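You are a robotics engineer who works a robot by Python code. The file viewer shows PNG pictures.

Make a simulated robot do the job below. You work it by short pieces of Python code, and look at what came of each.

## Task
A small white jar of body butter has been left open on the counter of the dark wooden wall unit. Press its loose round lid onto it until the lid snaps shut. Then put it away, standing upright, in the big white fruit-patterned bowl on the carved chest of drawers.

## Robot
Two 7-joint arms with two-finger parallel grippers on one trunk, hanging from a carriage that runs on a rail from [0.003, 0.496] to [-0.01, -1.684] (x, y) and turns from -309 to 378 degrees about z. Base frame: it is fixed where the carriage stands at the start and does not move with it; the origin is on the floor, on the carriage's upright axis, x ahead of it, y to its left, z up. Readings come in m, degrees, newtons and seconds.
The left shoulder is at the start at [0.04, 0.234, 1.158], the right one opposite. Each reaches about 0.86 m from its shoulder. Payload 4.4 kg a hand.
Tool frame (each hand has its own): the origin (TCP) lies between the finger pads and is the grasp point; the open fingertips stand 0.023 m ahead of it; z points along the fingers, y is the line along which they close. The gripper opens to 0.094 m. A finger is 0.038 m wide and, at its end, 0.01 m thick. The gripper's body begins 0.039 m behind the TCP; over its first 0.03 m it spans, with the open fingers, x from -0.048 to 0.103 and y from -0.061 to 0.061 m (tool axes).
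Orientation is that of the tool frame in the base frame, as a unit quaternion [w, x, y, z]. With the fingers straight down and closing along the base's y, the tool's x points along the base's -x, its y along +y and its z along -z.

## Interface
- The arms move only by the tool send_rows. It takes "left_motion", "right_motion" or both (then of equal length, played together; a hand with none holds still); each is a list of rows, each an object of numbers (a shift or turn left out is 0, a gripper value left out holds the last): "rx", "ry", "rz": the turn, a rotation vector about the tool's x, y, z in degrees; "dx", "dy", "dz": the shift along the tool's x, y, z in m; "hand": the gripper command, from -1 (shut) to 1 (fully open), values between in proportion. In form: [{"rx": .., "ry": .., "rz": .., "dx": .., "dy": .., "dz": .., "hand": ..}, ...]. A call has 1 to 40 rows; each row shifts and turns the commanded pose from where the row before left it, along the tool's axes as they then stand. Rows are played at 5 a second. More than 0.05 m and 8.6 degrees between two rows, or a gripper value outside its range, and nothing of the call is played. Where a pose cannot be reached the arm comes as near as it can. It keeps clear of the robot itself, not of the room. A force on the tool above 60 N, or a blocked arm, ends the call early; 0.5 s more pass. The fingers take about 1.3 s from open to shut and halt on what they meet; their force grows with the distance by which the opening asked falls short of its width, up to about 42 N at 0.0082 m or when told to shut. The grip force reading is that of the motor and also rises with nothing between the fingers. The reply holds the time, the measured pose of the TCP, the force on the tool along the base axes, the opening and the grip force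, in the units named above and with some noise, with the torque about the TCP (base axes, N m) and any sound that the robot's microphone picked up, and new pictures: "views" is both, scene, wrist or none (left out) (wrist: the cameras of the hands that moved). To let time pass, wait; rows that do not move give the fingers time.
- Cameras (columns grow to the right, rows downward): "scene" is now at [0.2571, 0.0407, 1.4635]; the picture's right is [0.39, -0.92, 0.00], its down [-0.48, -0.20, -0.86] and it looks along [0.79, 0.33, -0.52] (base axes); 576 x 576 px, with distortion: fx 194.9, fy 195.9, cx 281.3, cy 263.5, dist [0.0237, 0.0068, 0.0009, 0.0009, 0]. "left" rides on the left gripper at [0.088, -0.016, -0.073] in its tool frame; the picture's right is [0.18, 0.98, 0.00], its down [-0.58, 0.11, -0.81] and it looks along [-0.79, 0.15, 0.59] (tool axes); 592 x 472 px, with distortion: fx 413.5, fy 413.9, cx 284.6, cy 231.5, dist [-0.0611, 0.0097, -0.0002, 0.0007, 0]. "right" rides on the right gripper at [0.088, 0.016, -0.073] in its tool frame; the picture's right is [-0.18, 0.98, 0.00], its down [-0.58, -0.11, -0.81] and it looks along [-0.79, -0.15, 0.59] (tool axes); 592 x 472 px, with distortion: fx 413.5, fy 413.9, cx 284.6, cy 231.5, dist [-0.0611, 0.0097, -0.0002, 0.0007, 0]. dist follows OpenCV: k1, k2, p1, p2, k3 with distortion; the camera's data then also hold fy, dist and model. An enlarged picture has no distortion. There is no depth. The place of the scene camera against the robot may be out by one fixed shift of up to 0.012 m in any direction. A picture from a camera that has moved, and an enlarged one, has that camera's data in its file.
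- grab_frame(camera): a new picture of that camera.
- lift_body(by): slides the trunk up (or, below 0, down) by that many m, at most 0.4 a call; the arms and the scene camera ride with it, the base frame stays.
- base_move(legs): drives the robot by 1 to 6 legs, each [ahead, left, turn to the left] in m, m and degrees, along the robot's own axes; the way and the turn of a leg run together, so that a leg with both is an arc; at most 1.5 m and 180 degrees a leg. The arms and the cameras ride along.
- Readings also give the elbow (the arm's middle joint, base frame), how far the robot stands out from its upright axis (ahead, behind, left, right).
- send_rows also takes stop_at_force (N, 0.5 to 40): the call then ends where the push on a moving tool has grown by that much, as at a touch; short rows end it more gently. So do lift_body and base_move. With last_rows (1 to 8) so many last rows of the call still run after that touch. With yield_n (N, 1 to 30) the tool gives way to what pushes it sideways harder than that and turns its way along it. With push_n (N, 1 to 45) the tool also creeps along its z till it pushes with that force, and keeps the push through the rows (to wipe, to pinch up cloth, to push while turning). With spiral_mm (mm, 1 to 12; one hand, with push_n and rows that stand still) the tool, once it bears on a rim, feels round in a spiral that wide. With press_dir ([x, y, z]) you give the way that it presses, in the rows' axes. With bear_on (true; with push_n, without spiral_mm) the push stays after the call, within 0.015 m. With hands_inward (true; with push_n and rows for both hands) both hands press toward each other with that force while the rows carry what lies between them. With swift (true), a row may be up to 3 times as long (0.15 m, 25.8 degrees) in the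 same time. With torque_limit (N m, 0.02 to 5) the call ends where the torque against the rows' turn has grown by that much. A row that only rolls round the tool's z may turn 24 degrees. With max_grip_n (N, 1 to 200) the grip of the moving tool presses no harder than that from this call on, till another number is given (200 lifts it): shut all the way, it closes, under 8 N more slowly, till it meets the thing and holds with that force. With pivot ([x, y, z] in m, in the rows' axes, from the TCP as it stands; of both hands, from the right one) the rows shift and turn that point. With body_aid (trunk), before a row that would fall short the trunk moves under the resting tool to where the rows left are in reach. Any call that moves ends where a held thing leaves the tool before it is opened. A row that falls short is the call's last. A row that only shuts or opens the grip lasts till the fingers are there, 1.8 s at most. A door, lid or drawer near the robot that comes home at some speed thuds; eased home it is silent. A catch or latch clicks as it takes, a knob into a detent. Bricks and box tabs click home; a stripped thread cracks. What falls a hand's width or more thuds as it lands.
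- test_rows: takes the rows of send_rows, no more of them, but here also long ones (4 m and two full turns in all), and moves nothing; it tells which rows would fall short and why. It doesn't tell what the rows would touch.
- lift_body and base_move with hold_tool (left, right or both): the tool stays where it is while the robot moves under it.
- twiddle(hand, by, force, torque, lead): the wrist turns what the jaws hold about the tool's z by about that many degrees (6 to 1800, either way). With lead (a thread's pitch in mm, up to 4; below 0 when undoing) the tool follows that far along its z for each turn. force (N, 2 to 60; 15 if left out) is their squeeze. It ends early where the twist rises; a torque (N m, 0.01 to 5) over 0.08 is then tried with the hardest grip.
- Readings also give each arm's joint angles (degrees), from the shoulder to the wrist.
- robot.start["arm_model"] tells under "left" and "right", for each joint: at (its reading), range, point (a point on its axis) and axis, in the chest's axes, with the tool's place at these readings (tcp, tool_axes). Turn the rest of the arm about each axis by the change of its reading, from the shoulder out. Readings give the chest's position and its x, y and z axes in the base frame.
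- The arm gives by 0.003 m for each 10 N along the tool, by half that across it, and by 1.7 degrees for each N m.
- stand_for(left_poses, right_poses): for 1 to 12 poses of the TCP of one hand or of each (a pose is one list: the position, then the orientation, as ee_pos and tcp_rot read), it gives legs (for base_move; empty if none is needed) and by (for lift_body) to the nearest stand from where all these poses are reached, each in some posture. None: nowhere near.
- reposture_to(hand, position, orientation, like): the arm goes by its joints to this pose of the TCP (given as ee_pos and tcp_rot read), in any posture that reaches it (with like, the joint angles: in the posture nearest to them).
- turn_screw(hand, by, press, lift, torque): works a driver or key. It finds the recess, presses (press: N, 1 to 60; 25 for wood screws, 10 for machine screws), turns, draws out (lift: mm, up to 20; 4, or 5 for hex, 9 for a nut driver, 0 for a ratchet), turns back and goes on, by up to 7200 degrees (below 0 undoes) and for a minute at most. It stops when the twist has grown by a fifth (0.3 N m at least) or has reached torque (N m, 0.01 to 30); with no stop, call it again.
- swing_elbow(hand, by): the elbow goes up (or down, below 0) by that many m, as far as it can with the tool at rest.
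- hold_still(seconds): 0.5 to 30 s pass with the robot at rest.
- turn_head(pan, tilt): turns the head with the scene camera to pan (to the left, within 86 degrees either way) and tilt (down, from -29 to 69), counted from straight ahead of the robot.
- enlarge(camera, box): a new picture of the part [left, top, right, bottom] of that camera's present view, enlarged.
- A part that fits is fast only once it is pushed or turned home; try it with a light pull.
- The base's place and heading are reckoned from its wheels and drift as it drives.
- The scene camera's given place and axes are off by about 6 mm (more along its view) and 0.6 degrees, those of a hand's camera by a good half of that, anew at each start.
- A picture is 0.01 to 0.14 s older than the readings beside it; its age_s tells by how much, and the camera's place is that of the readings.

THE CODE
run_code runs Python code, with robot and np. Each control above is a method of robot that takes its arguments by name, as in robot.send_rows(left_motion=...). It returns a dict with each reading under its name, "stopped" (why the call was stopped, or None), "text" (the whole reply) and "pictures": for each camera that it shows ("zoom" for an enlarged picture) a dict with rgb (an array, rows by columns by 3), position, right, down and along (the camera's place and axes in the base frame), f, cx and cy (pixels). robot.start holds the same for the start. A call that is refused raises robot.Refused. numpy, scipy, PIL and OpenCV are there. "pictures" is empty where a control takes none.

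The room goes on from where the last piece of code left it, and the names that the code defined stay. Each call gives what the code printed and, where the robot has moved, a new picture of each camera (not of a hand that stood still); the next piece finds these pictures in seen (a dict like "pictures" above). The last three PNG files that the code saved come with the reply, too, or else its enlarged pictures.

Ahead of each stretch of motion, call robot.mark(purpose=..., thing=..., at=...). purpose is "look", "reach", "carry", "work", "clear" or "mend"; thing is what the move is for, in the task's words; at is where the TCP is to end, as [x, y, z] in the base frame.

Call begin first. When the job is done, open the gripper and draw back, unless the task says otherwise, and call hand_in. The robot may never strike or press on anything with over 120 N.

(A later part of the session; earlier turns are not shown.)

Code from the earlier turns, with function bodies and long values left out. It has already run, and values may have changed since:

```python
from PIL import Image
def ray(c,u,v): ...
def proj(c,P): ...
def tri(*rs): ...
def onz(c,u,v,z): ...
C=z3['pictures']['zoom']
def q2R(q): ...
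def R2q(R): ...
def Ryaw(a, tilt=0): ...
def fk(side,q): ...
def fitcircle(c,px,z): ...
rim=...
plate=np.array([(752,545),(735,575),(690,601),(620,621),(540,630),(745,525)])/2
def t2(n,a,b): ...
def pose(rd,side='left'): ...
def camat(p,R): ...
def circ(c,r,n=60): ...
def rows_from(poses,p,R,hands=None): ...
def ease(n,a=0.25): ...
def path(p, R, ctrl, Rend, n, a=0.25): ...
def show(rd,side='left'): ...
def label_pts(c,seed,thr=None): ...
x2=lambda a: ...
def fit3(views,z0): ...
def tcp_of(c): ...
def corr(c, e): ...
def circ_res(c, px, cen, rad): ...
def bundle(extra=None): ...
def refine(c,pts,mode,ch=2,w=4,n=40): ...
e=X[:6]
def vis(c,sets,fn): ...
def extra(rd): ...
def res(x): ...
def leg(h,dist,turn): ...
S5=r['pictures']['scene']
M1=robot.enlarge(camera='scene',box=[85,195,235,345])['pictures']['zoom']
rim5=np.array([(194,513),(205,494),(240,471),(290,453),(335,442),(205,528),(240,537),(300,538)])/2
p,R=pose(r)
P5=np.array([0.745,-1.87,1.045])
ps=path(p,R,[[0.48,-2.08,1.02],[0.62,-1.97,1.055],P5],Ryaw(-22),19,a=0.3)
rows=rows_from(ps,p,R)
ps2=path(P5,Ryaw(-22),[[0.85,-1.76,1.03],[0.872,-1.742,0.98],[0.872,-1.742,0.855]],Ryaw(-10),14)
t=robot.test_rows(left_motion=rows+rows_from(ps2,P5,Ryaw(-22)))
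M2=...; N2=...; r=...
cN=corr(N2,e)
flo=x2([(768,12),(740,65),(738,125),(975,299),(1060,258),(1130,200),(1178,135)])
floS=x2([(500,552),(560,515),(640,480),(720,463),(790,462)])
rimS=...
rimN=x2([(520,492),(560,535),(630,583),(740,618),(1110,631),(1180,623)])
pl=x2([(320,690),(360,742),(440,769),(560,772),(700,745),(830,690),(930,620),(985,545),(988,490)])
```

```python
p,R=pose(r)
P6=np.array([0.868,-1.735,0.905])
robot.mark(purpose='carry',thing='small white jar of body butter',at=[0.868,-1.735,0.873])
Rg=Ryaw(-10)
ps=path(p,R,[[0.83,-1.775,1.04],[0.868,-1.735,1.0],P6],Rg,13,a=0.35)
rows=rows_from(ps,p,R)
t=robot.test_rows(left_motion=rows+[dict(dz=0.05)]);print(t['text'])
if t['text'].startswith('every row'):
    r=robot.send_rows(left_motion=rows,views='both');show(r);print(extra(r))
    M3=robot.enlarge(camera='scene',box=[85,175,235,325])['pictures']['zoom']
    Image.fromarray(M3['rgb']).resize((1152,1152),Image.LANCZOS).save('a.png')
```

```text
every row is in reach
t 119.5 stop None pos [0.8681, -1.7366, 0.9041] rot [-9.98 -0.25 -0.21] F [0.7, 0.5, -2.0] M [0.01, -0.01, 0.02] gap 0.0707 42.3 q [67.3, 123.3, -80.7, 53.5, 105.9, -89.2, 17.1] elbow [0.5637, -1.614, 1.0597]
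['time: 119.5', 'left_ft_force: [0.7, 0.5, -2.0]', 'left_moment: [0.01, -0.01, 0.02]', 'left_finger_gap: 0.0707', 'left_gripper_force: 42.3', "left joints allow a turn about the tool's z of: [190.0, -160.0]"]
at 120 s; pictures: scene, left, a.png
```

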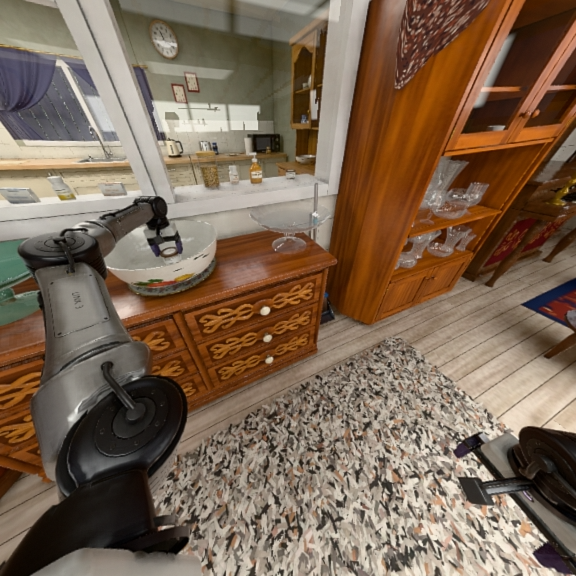

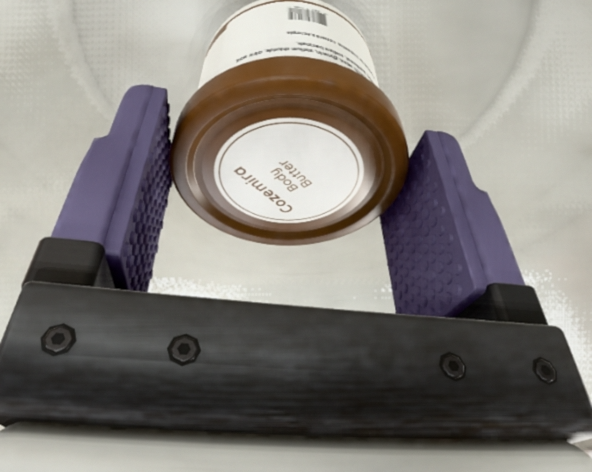

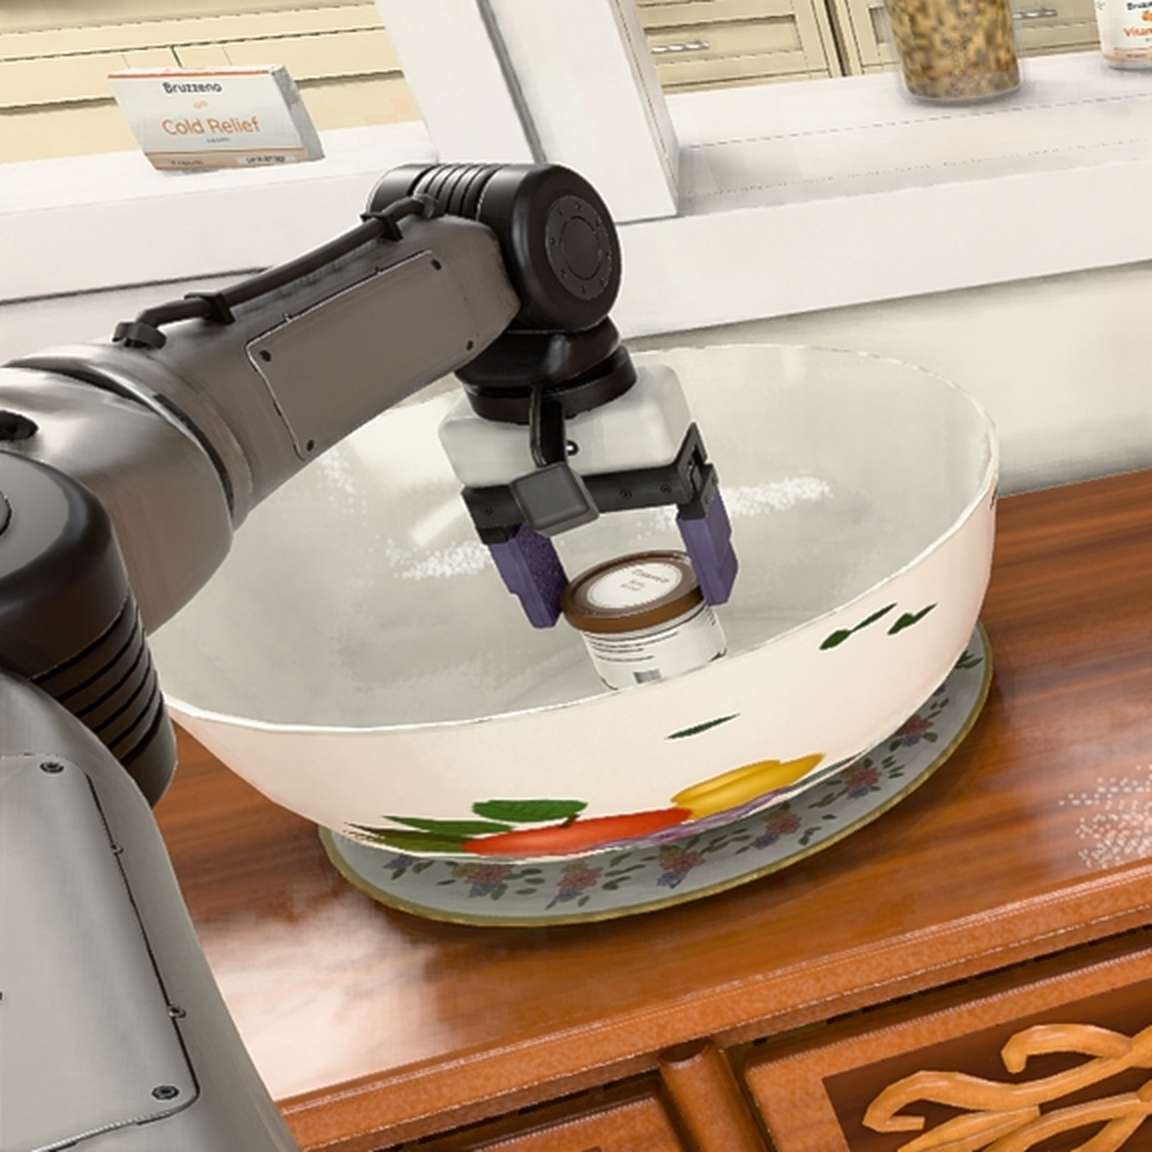

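```python
rows=[dict(dz=0.004)]*4+[dict(dz=0.0025)]*15
r=robot.send_rows(left_motion=rows,stop_at_force=3,views='both');show(r);print(extra(r))
M4=robot.enlarge(camera='scene',box=[85,175,235,325])['pictures']['zoom']
Image.fromarray(M4['rgb']).resize((1152,1152),Image.LANCZOS).save('a.png')
```

```text
t 123.5 stop stopped in row 18 (left hand): the force on the tool changed by as much as was asked; the commanded pose now lies on the row's line, as far along as the tool got pos [0.8691, -1.7363, 0.8585] rot [-9.98 -0.13 -0.22] F [-0.3, 0.8, -2.0] M [-0.01, -0.02, 0.0] gap 0.0707 42.3 q [72.4, 122.7, -88.0, 55.1, 105.3, -84.8, 17.8] elbow [0.5655, -1.6112, 1.0453]
['time: 123.5', 'left_ft_force: [-0.3, 0.8, -2.0]', 'left_moment: [-0.01, -0.02, 0.0]', 'left_finger_gap: 0.0707', 'left_gripper_force: 42.3', "left joints allow a turn about the tool's z of: [190.0, -160.0]", "stopped in row 18 (left hand): the force on the tool changed by as much as was asked; the commanded pose now lies on the row's line, as far along as the tool got"]
at 124 s; pictures: scene, left, a.png
```

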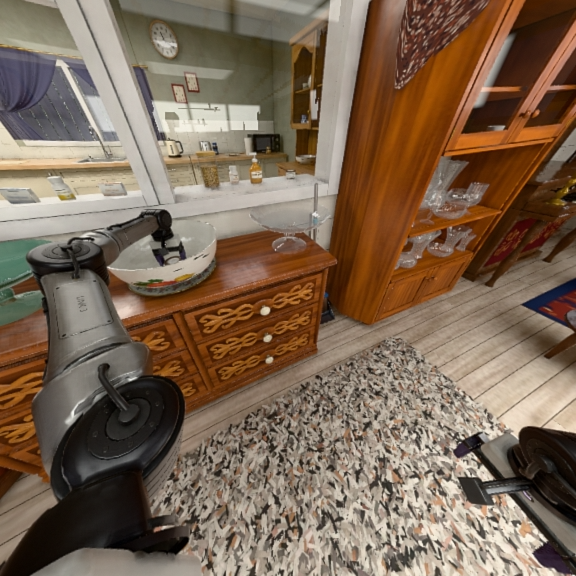

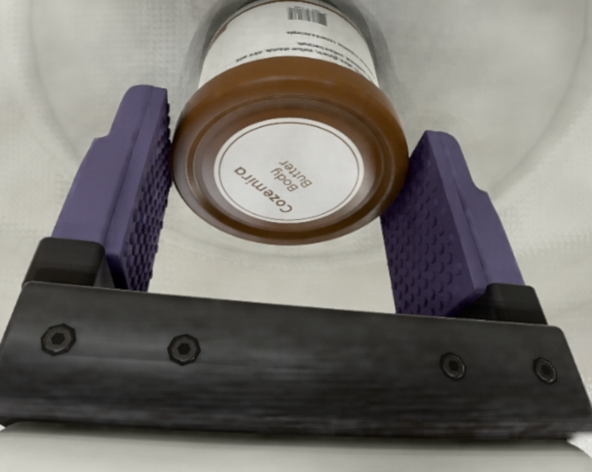

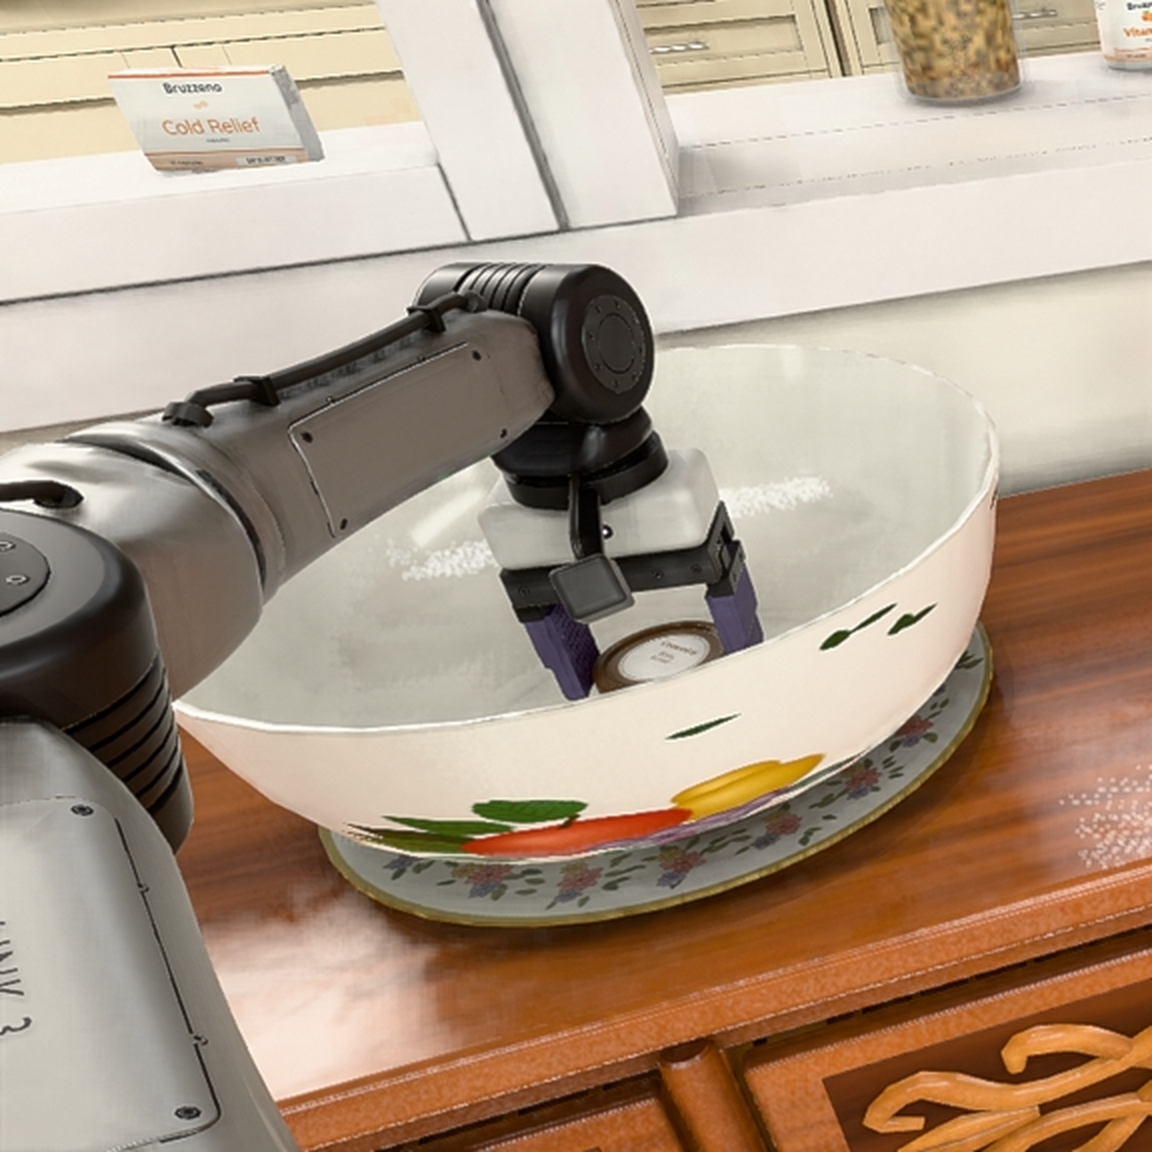

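```python
r=robot.send_rows(left_motion=[dict(dz=0.001)]);show(r)
robot.mark(purpose='clear',thing='small white jar of body butter',at=[0.62,-1.76,1.04])
r=robot.send_rows(left_motion=[dict(hand=1)],views='wrist');show(r);print(extra(r))
Q1=robot.enlarge(camera='left',box=[120,0,450,263])['pictures']['zoom']
Image.fromarray(Q1['rgb']).resize((1184,952),Image.LANCZOS).save('a.png')
```

```text
t 124.0 stop None pos [0.869, -1.7363, 0.8582] rot [-9.98 -0.13 -0.22] F [0.3, -0.1, -0.6] M [0.02, -0.03, 0.01] gap 0.0707 42.1 q [72.4, 122.7, -88.0, 55.1, 105.3, -84.7, 17.9] elbow [0.5655, -1.6112, 1.0453]
t 124.7 stop None pos [0.8688, -1.7369, 0.858] rot [-9.98 -0.13 -0.22] F [0.0, 0.4, -0.2] M [0.01, -0.02, 0.0] gap 0.0936 0.0 q [72.5, 122.7, -88.2, 55.2, 105.3, -84.6, 17.9] elbow [0.5689, -1.6103, 1.0412]
['time: 124.7', 'left_ft_force: [0.0, 0.4, -0.2]', 'left_mean force: [-0.1, -0.11, 0.28]', 'left_moment: [0.01, -0.02, 0.0]', 'left_finger_gap: 0.0936', 'left_gripper_force: 0.0', "left joints allow a turn about the tool's z of: [190.0, -160.0]"]
at 125 s; pictures: scene, left, a.png
```

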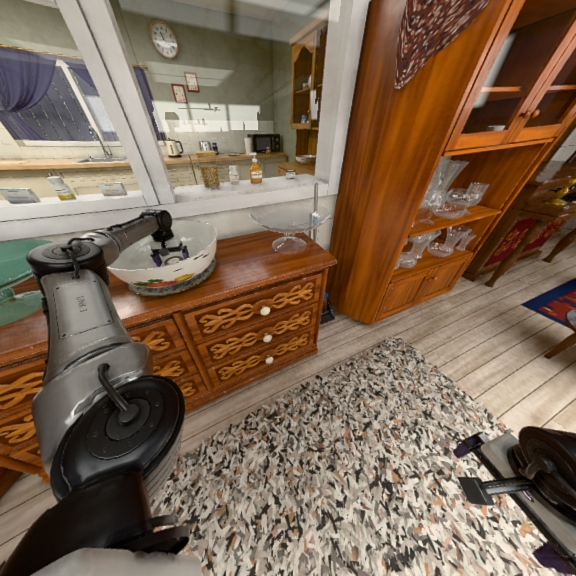

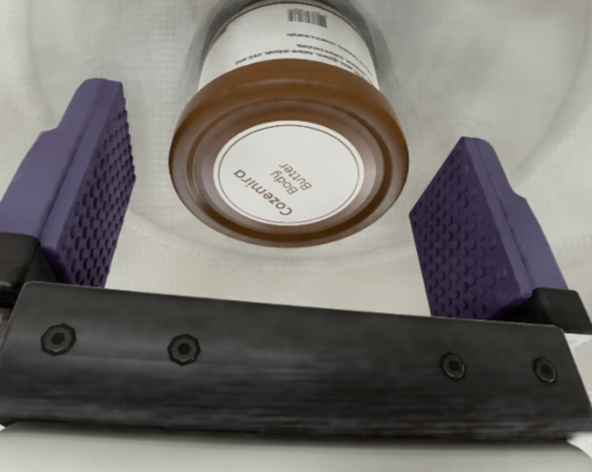

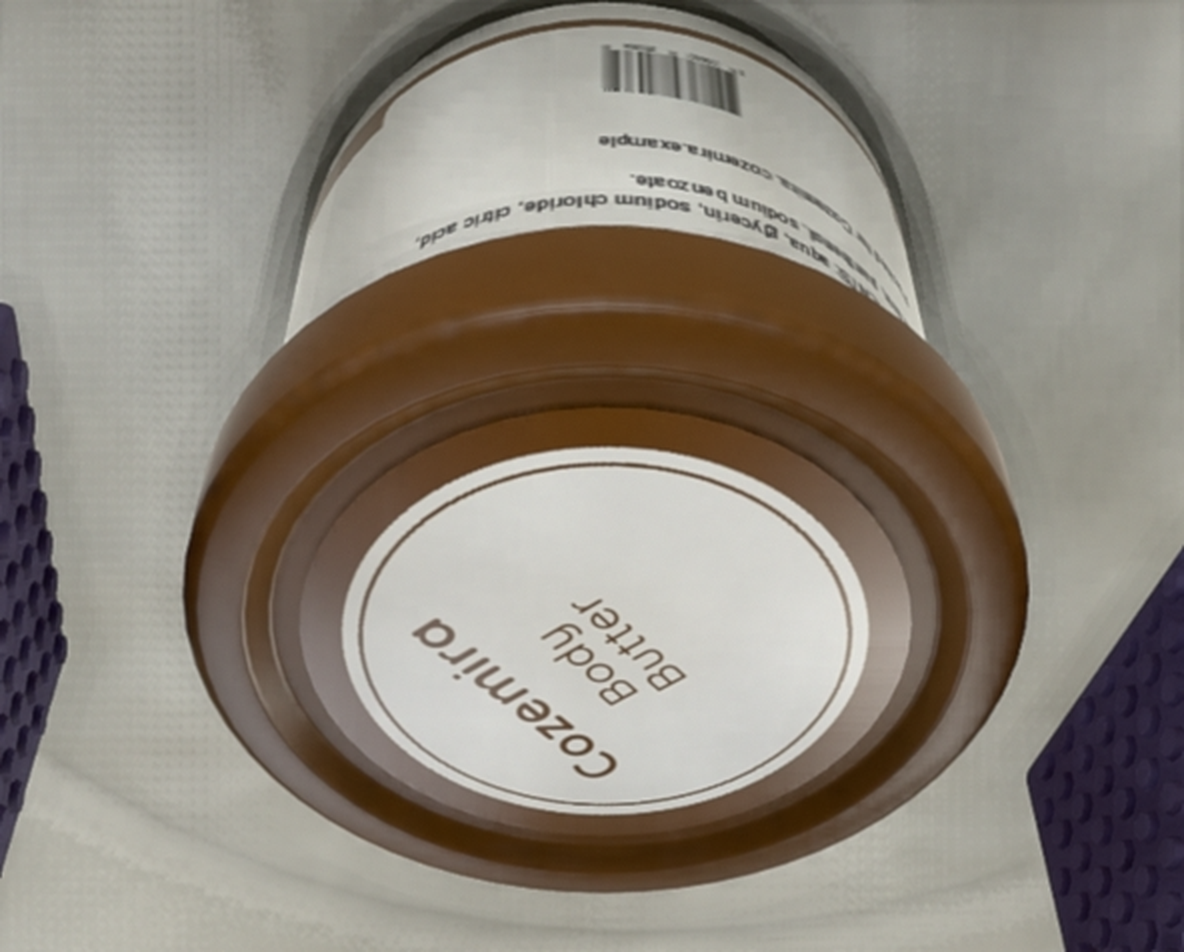

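```python
p,R=pose(r)
P7=np.array([0.68,-1.75,1.045])
robot.mark(purpose='clear',thing='small white jar of body butter',at=P7.tolist())
ps=path(p,R,[[0.868,-1.737,0.98],[0.83,-1.74,1.045],P7],R,12,a=0.3)
rows=rows_from(ps,p,R);print(np.array([a for a,b in ps]))
t=robot.test_rows(left_motion=rows);print(t['text'])
if t['text'].startswith('every row'):
    r=robot.send_rows(left_motion=rows,views='both');show(r);print(extra(r))
    Q2=robot.enlarge(camera='left',box=[170,60,390,236])['pictures']['zoom']
    Image.fromarray(Q2['rgb']).resize((1184,952),Image.LANCZOS).save('a.png')
    M5=robot.enlarge(camera='scene',box=[85,175,235,325])['pictures']['zoom']
    Image.fromarray(M5['rgb']).resize((1152,1152),Image.LANCZOS).save('b.png')
```

```text
[[ 0.8687 -1.7369  0.8631]
 [ 0.8683 -1.7369  0.8784]
 [ 0.8663 -1.7371  0.9039]
 [ 0.86   -1.7376  0.939 ]
 [ 0.847  -1.7385  0.9733]
 [ 0.8251 -1.7401  1.0027]
 [ 0.7952 -1.7422  1.0237]
 [ 0.7609 -1.7446  1.0364]
 [ 0.7258 -1.7469  1.0426]
 [ 0.7004 -1.7486  1.0446]
 [ 0.6851 -1.7497  1.045 ]
 [ 0.68   -1.75    1.045 ]]
every row is in reach
t 127.5 stop None pos [0.6806, -1.7487, 1.0448] rot [-9.98 -0.35 -0.08] F [0.0, 0.6, 0.6] M [0.0, -0.02, -0.01] gap 0.0936 0.1 q [64.2, 146.8, -59.7, 97.5, 113.6, -101.2, 44.9] elbow [0.4743, -1.5066, 1.1295]
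['time: 127.5', 'left_ft_force: [0.0, 0.6, 0.6]', 'left_moment: [0.0, -0.02, -0.01]', 'left_finger_gap: 0.0936', 'left_gripper_force: 0.1', "left joints allow a turn about the tool's z of: [220.0, -120.0]"]
at 128 s; pictures: scene, left, a.png, b.png
```

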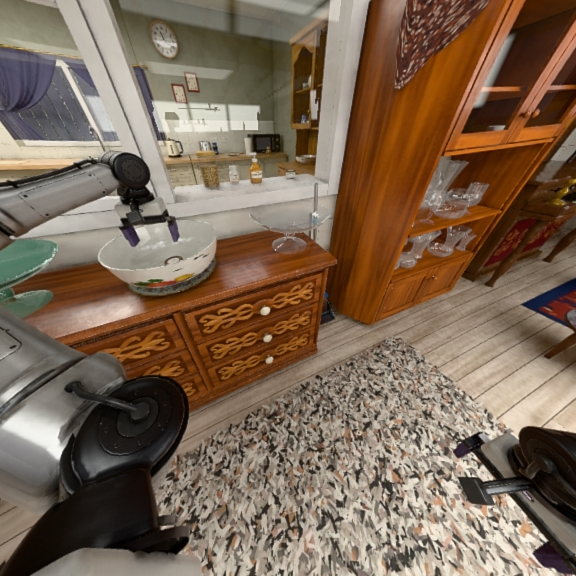

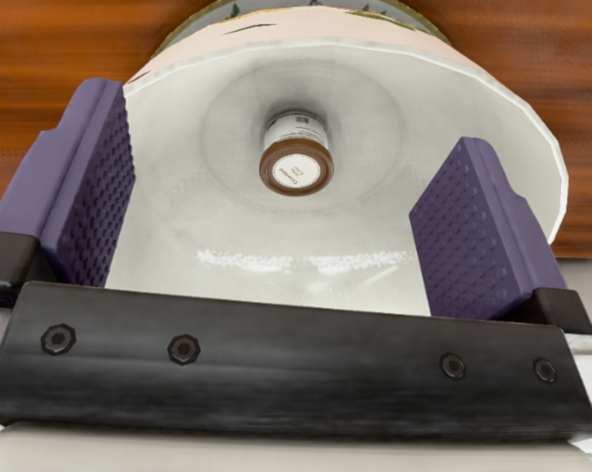

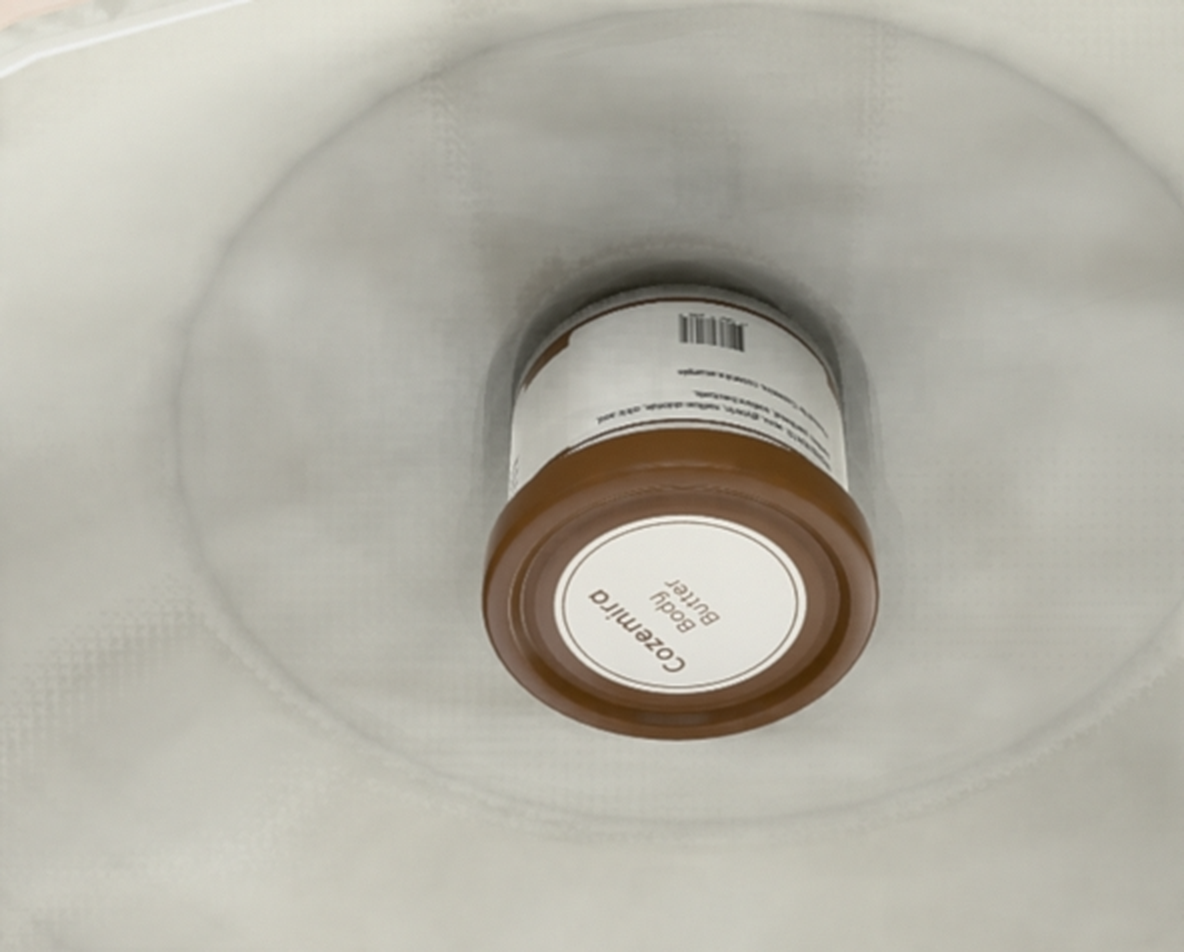

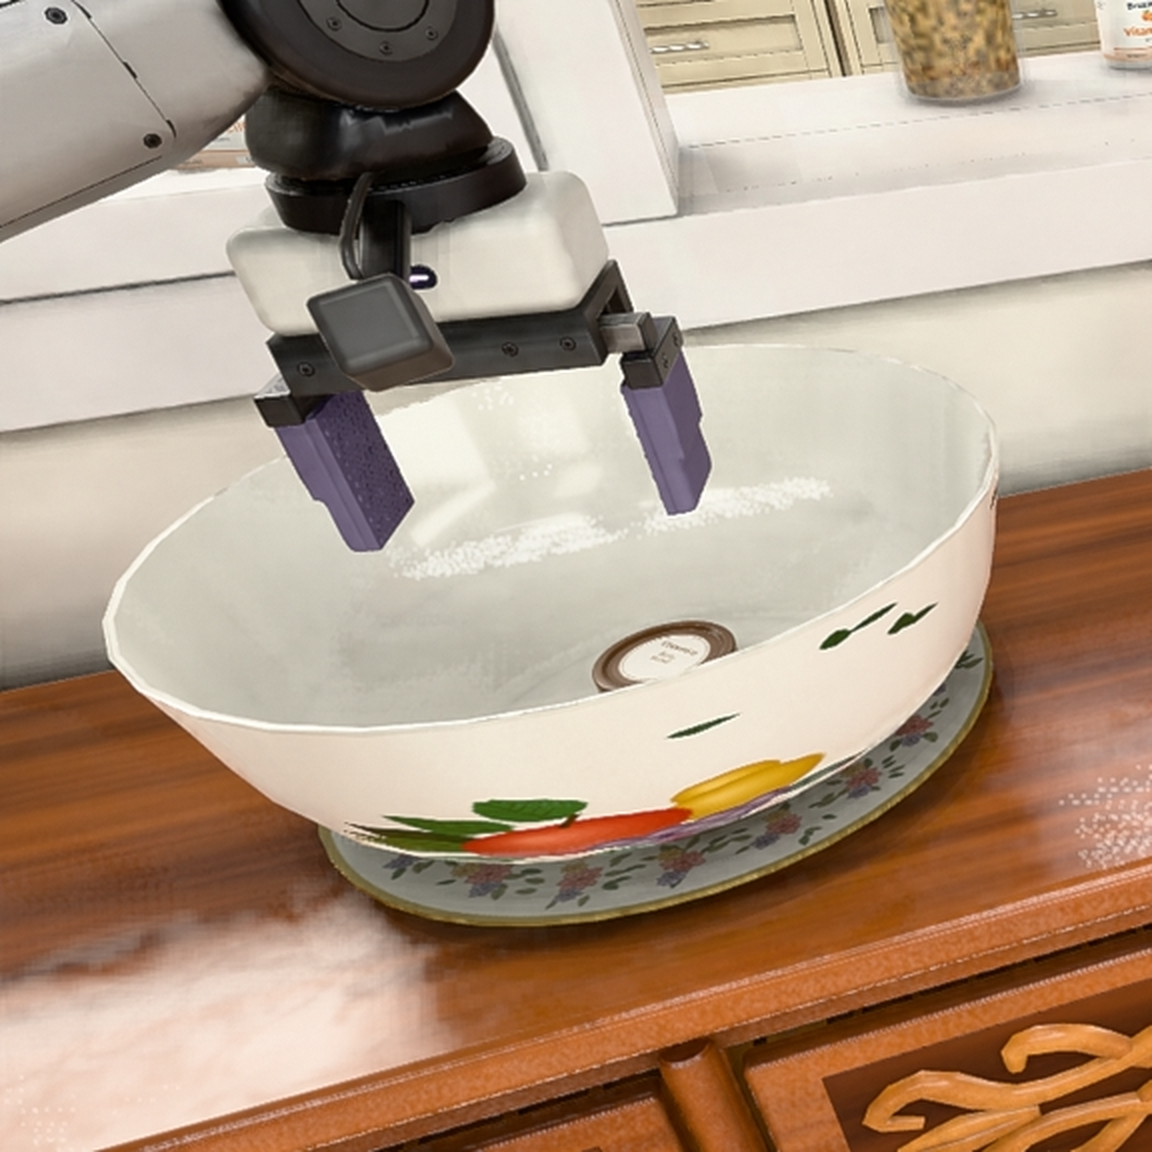

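Request:
hand_in()

```text
Handed in.
```

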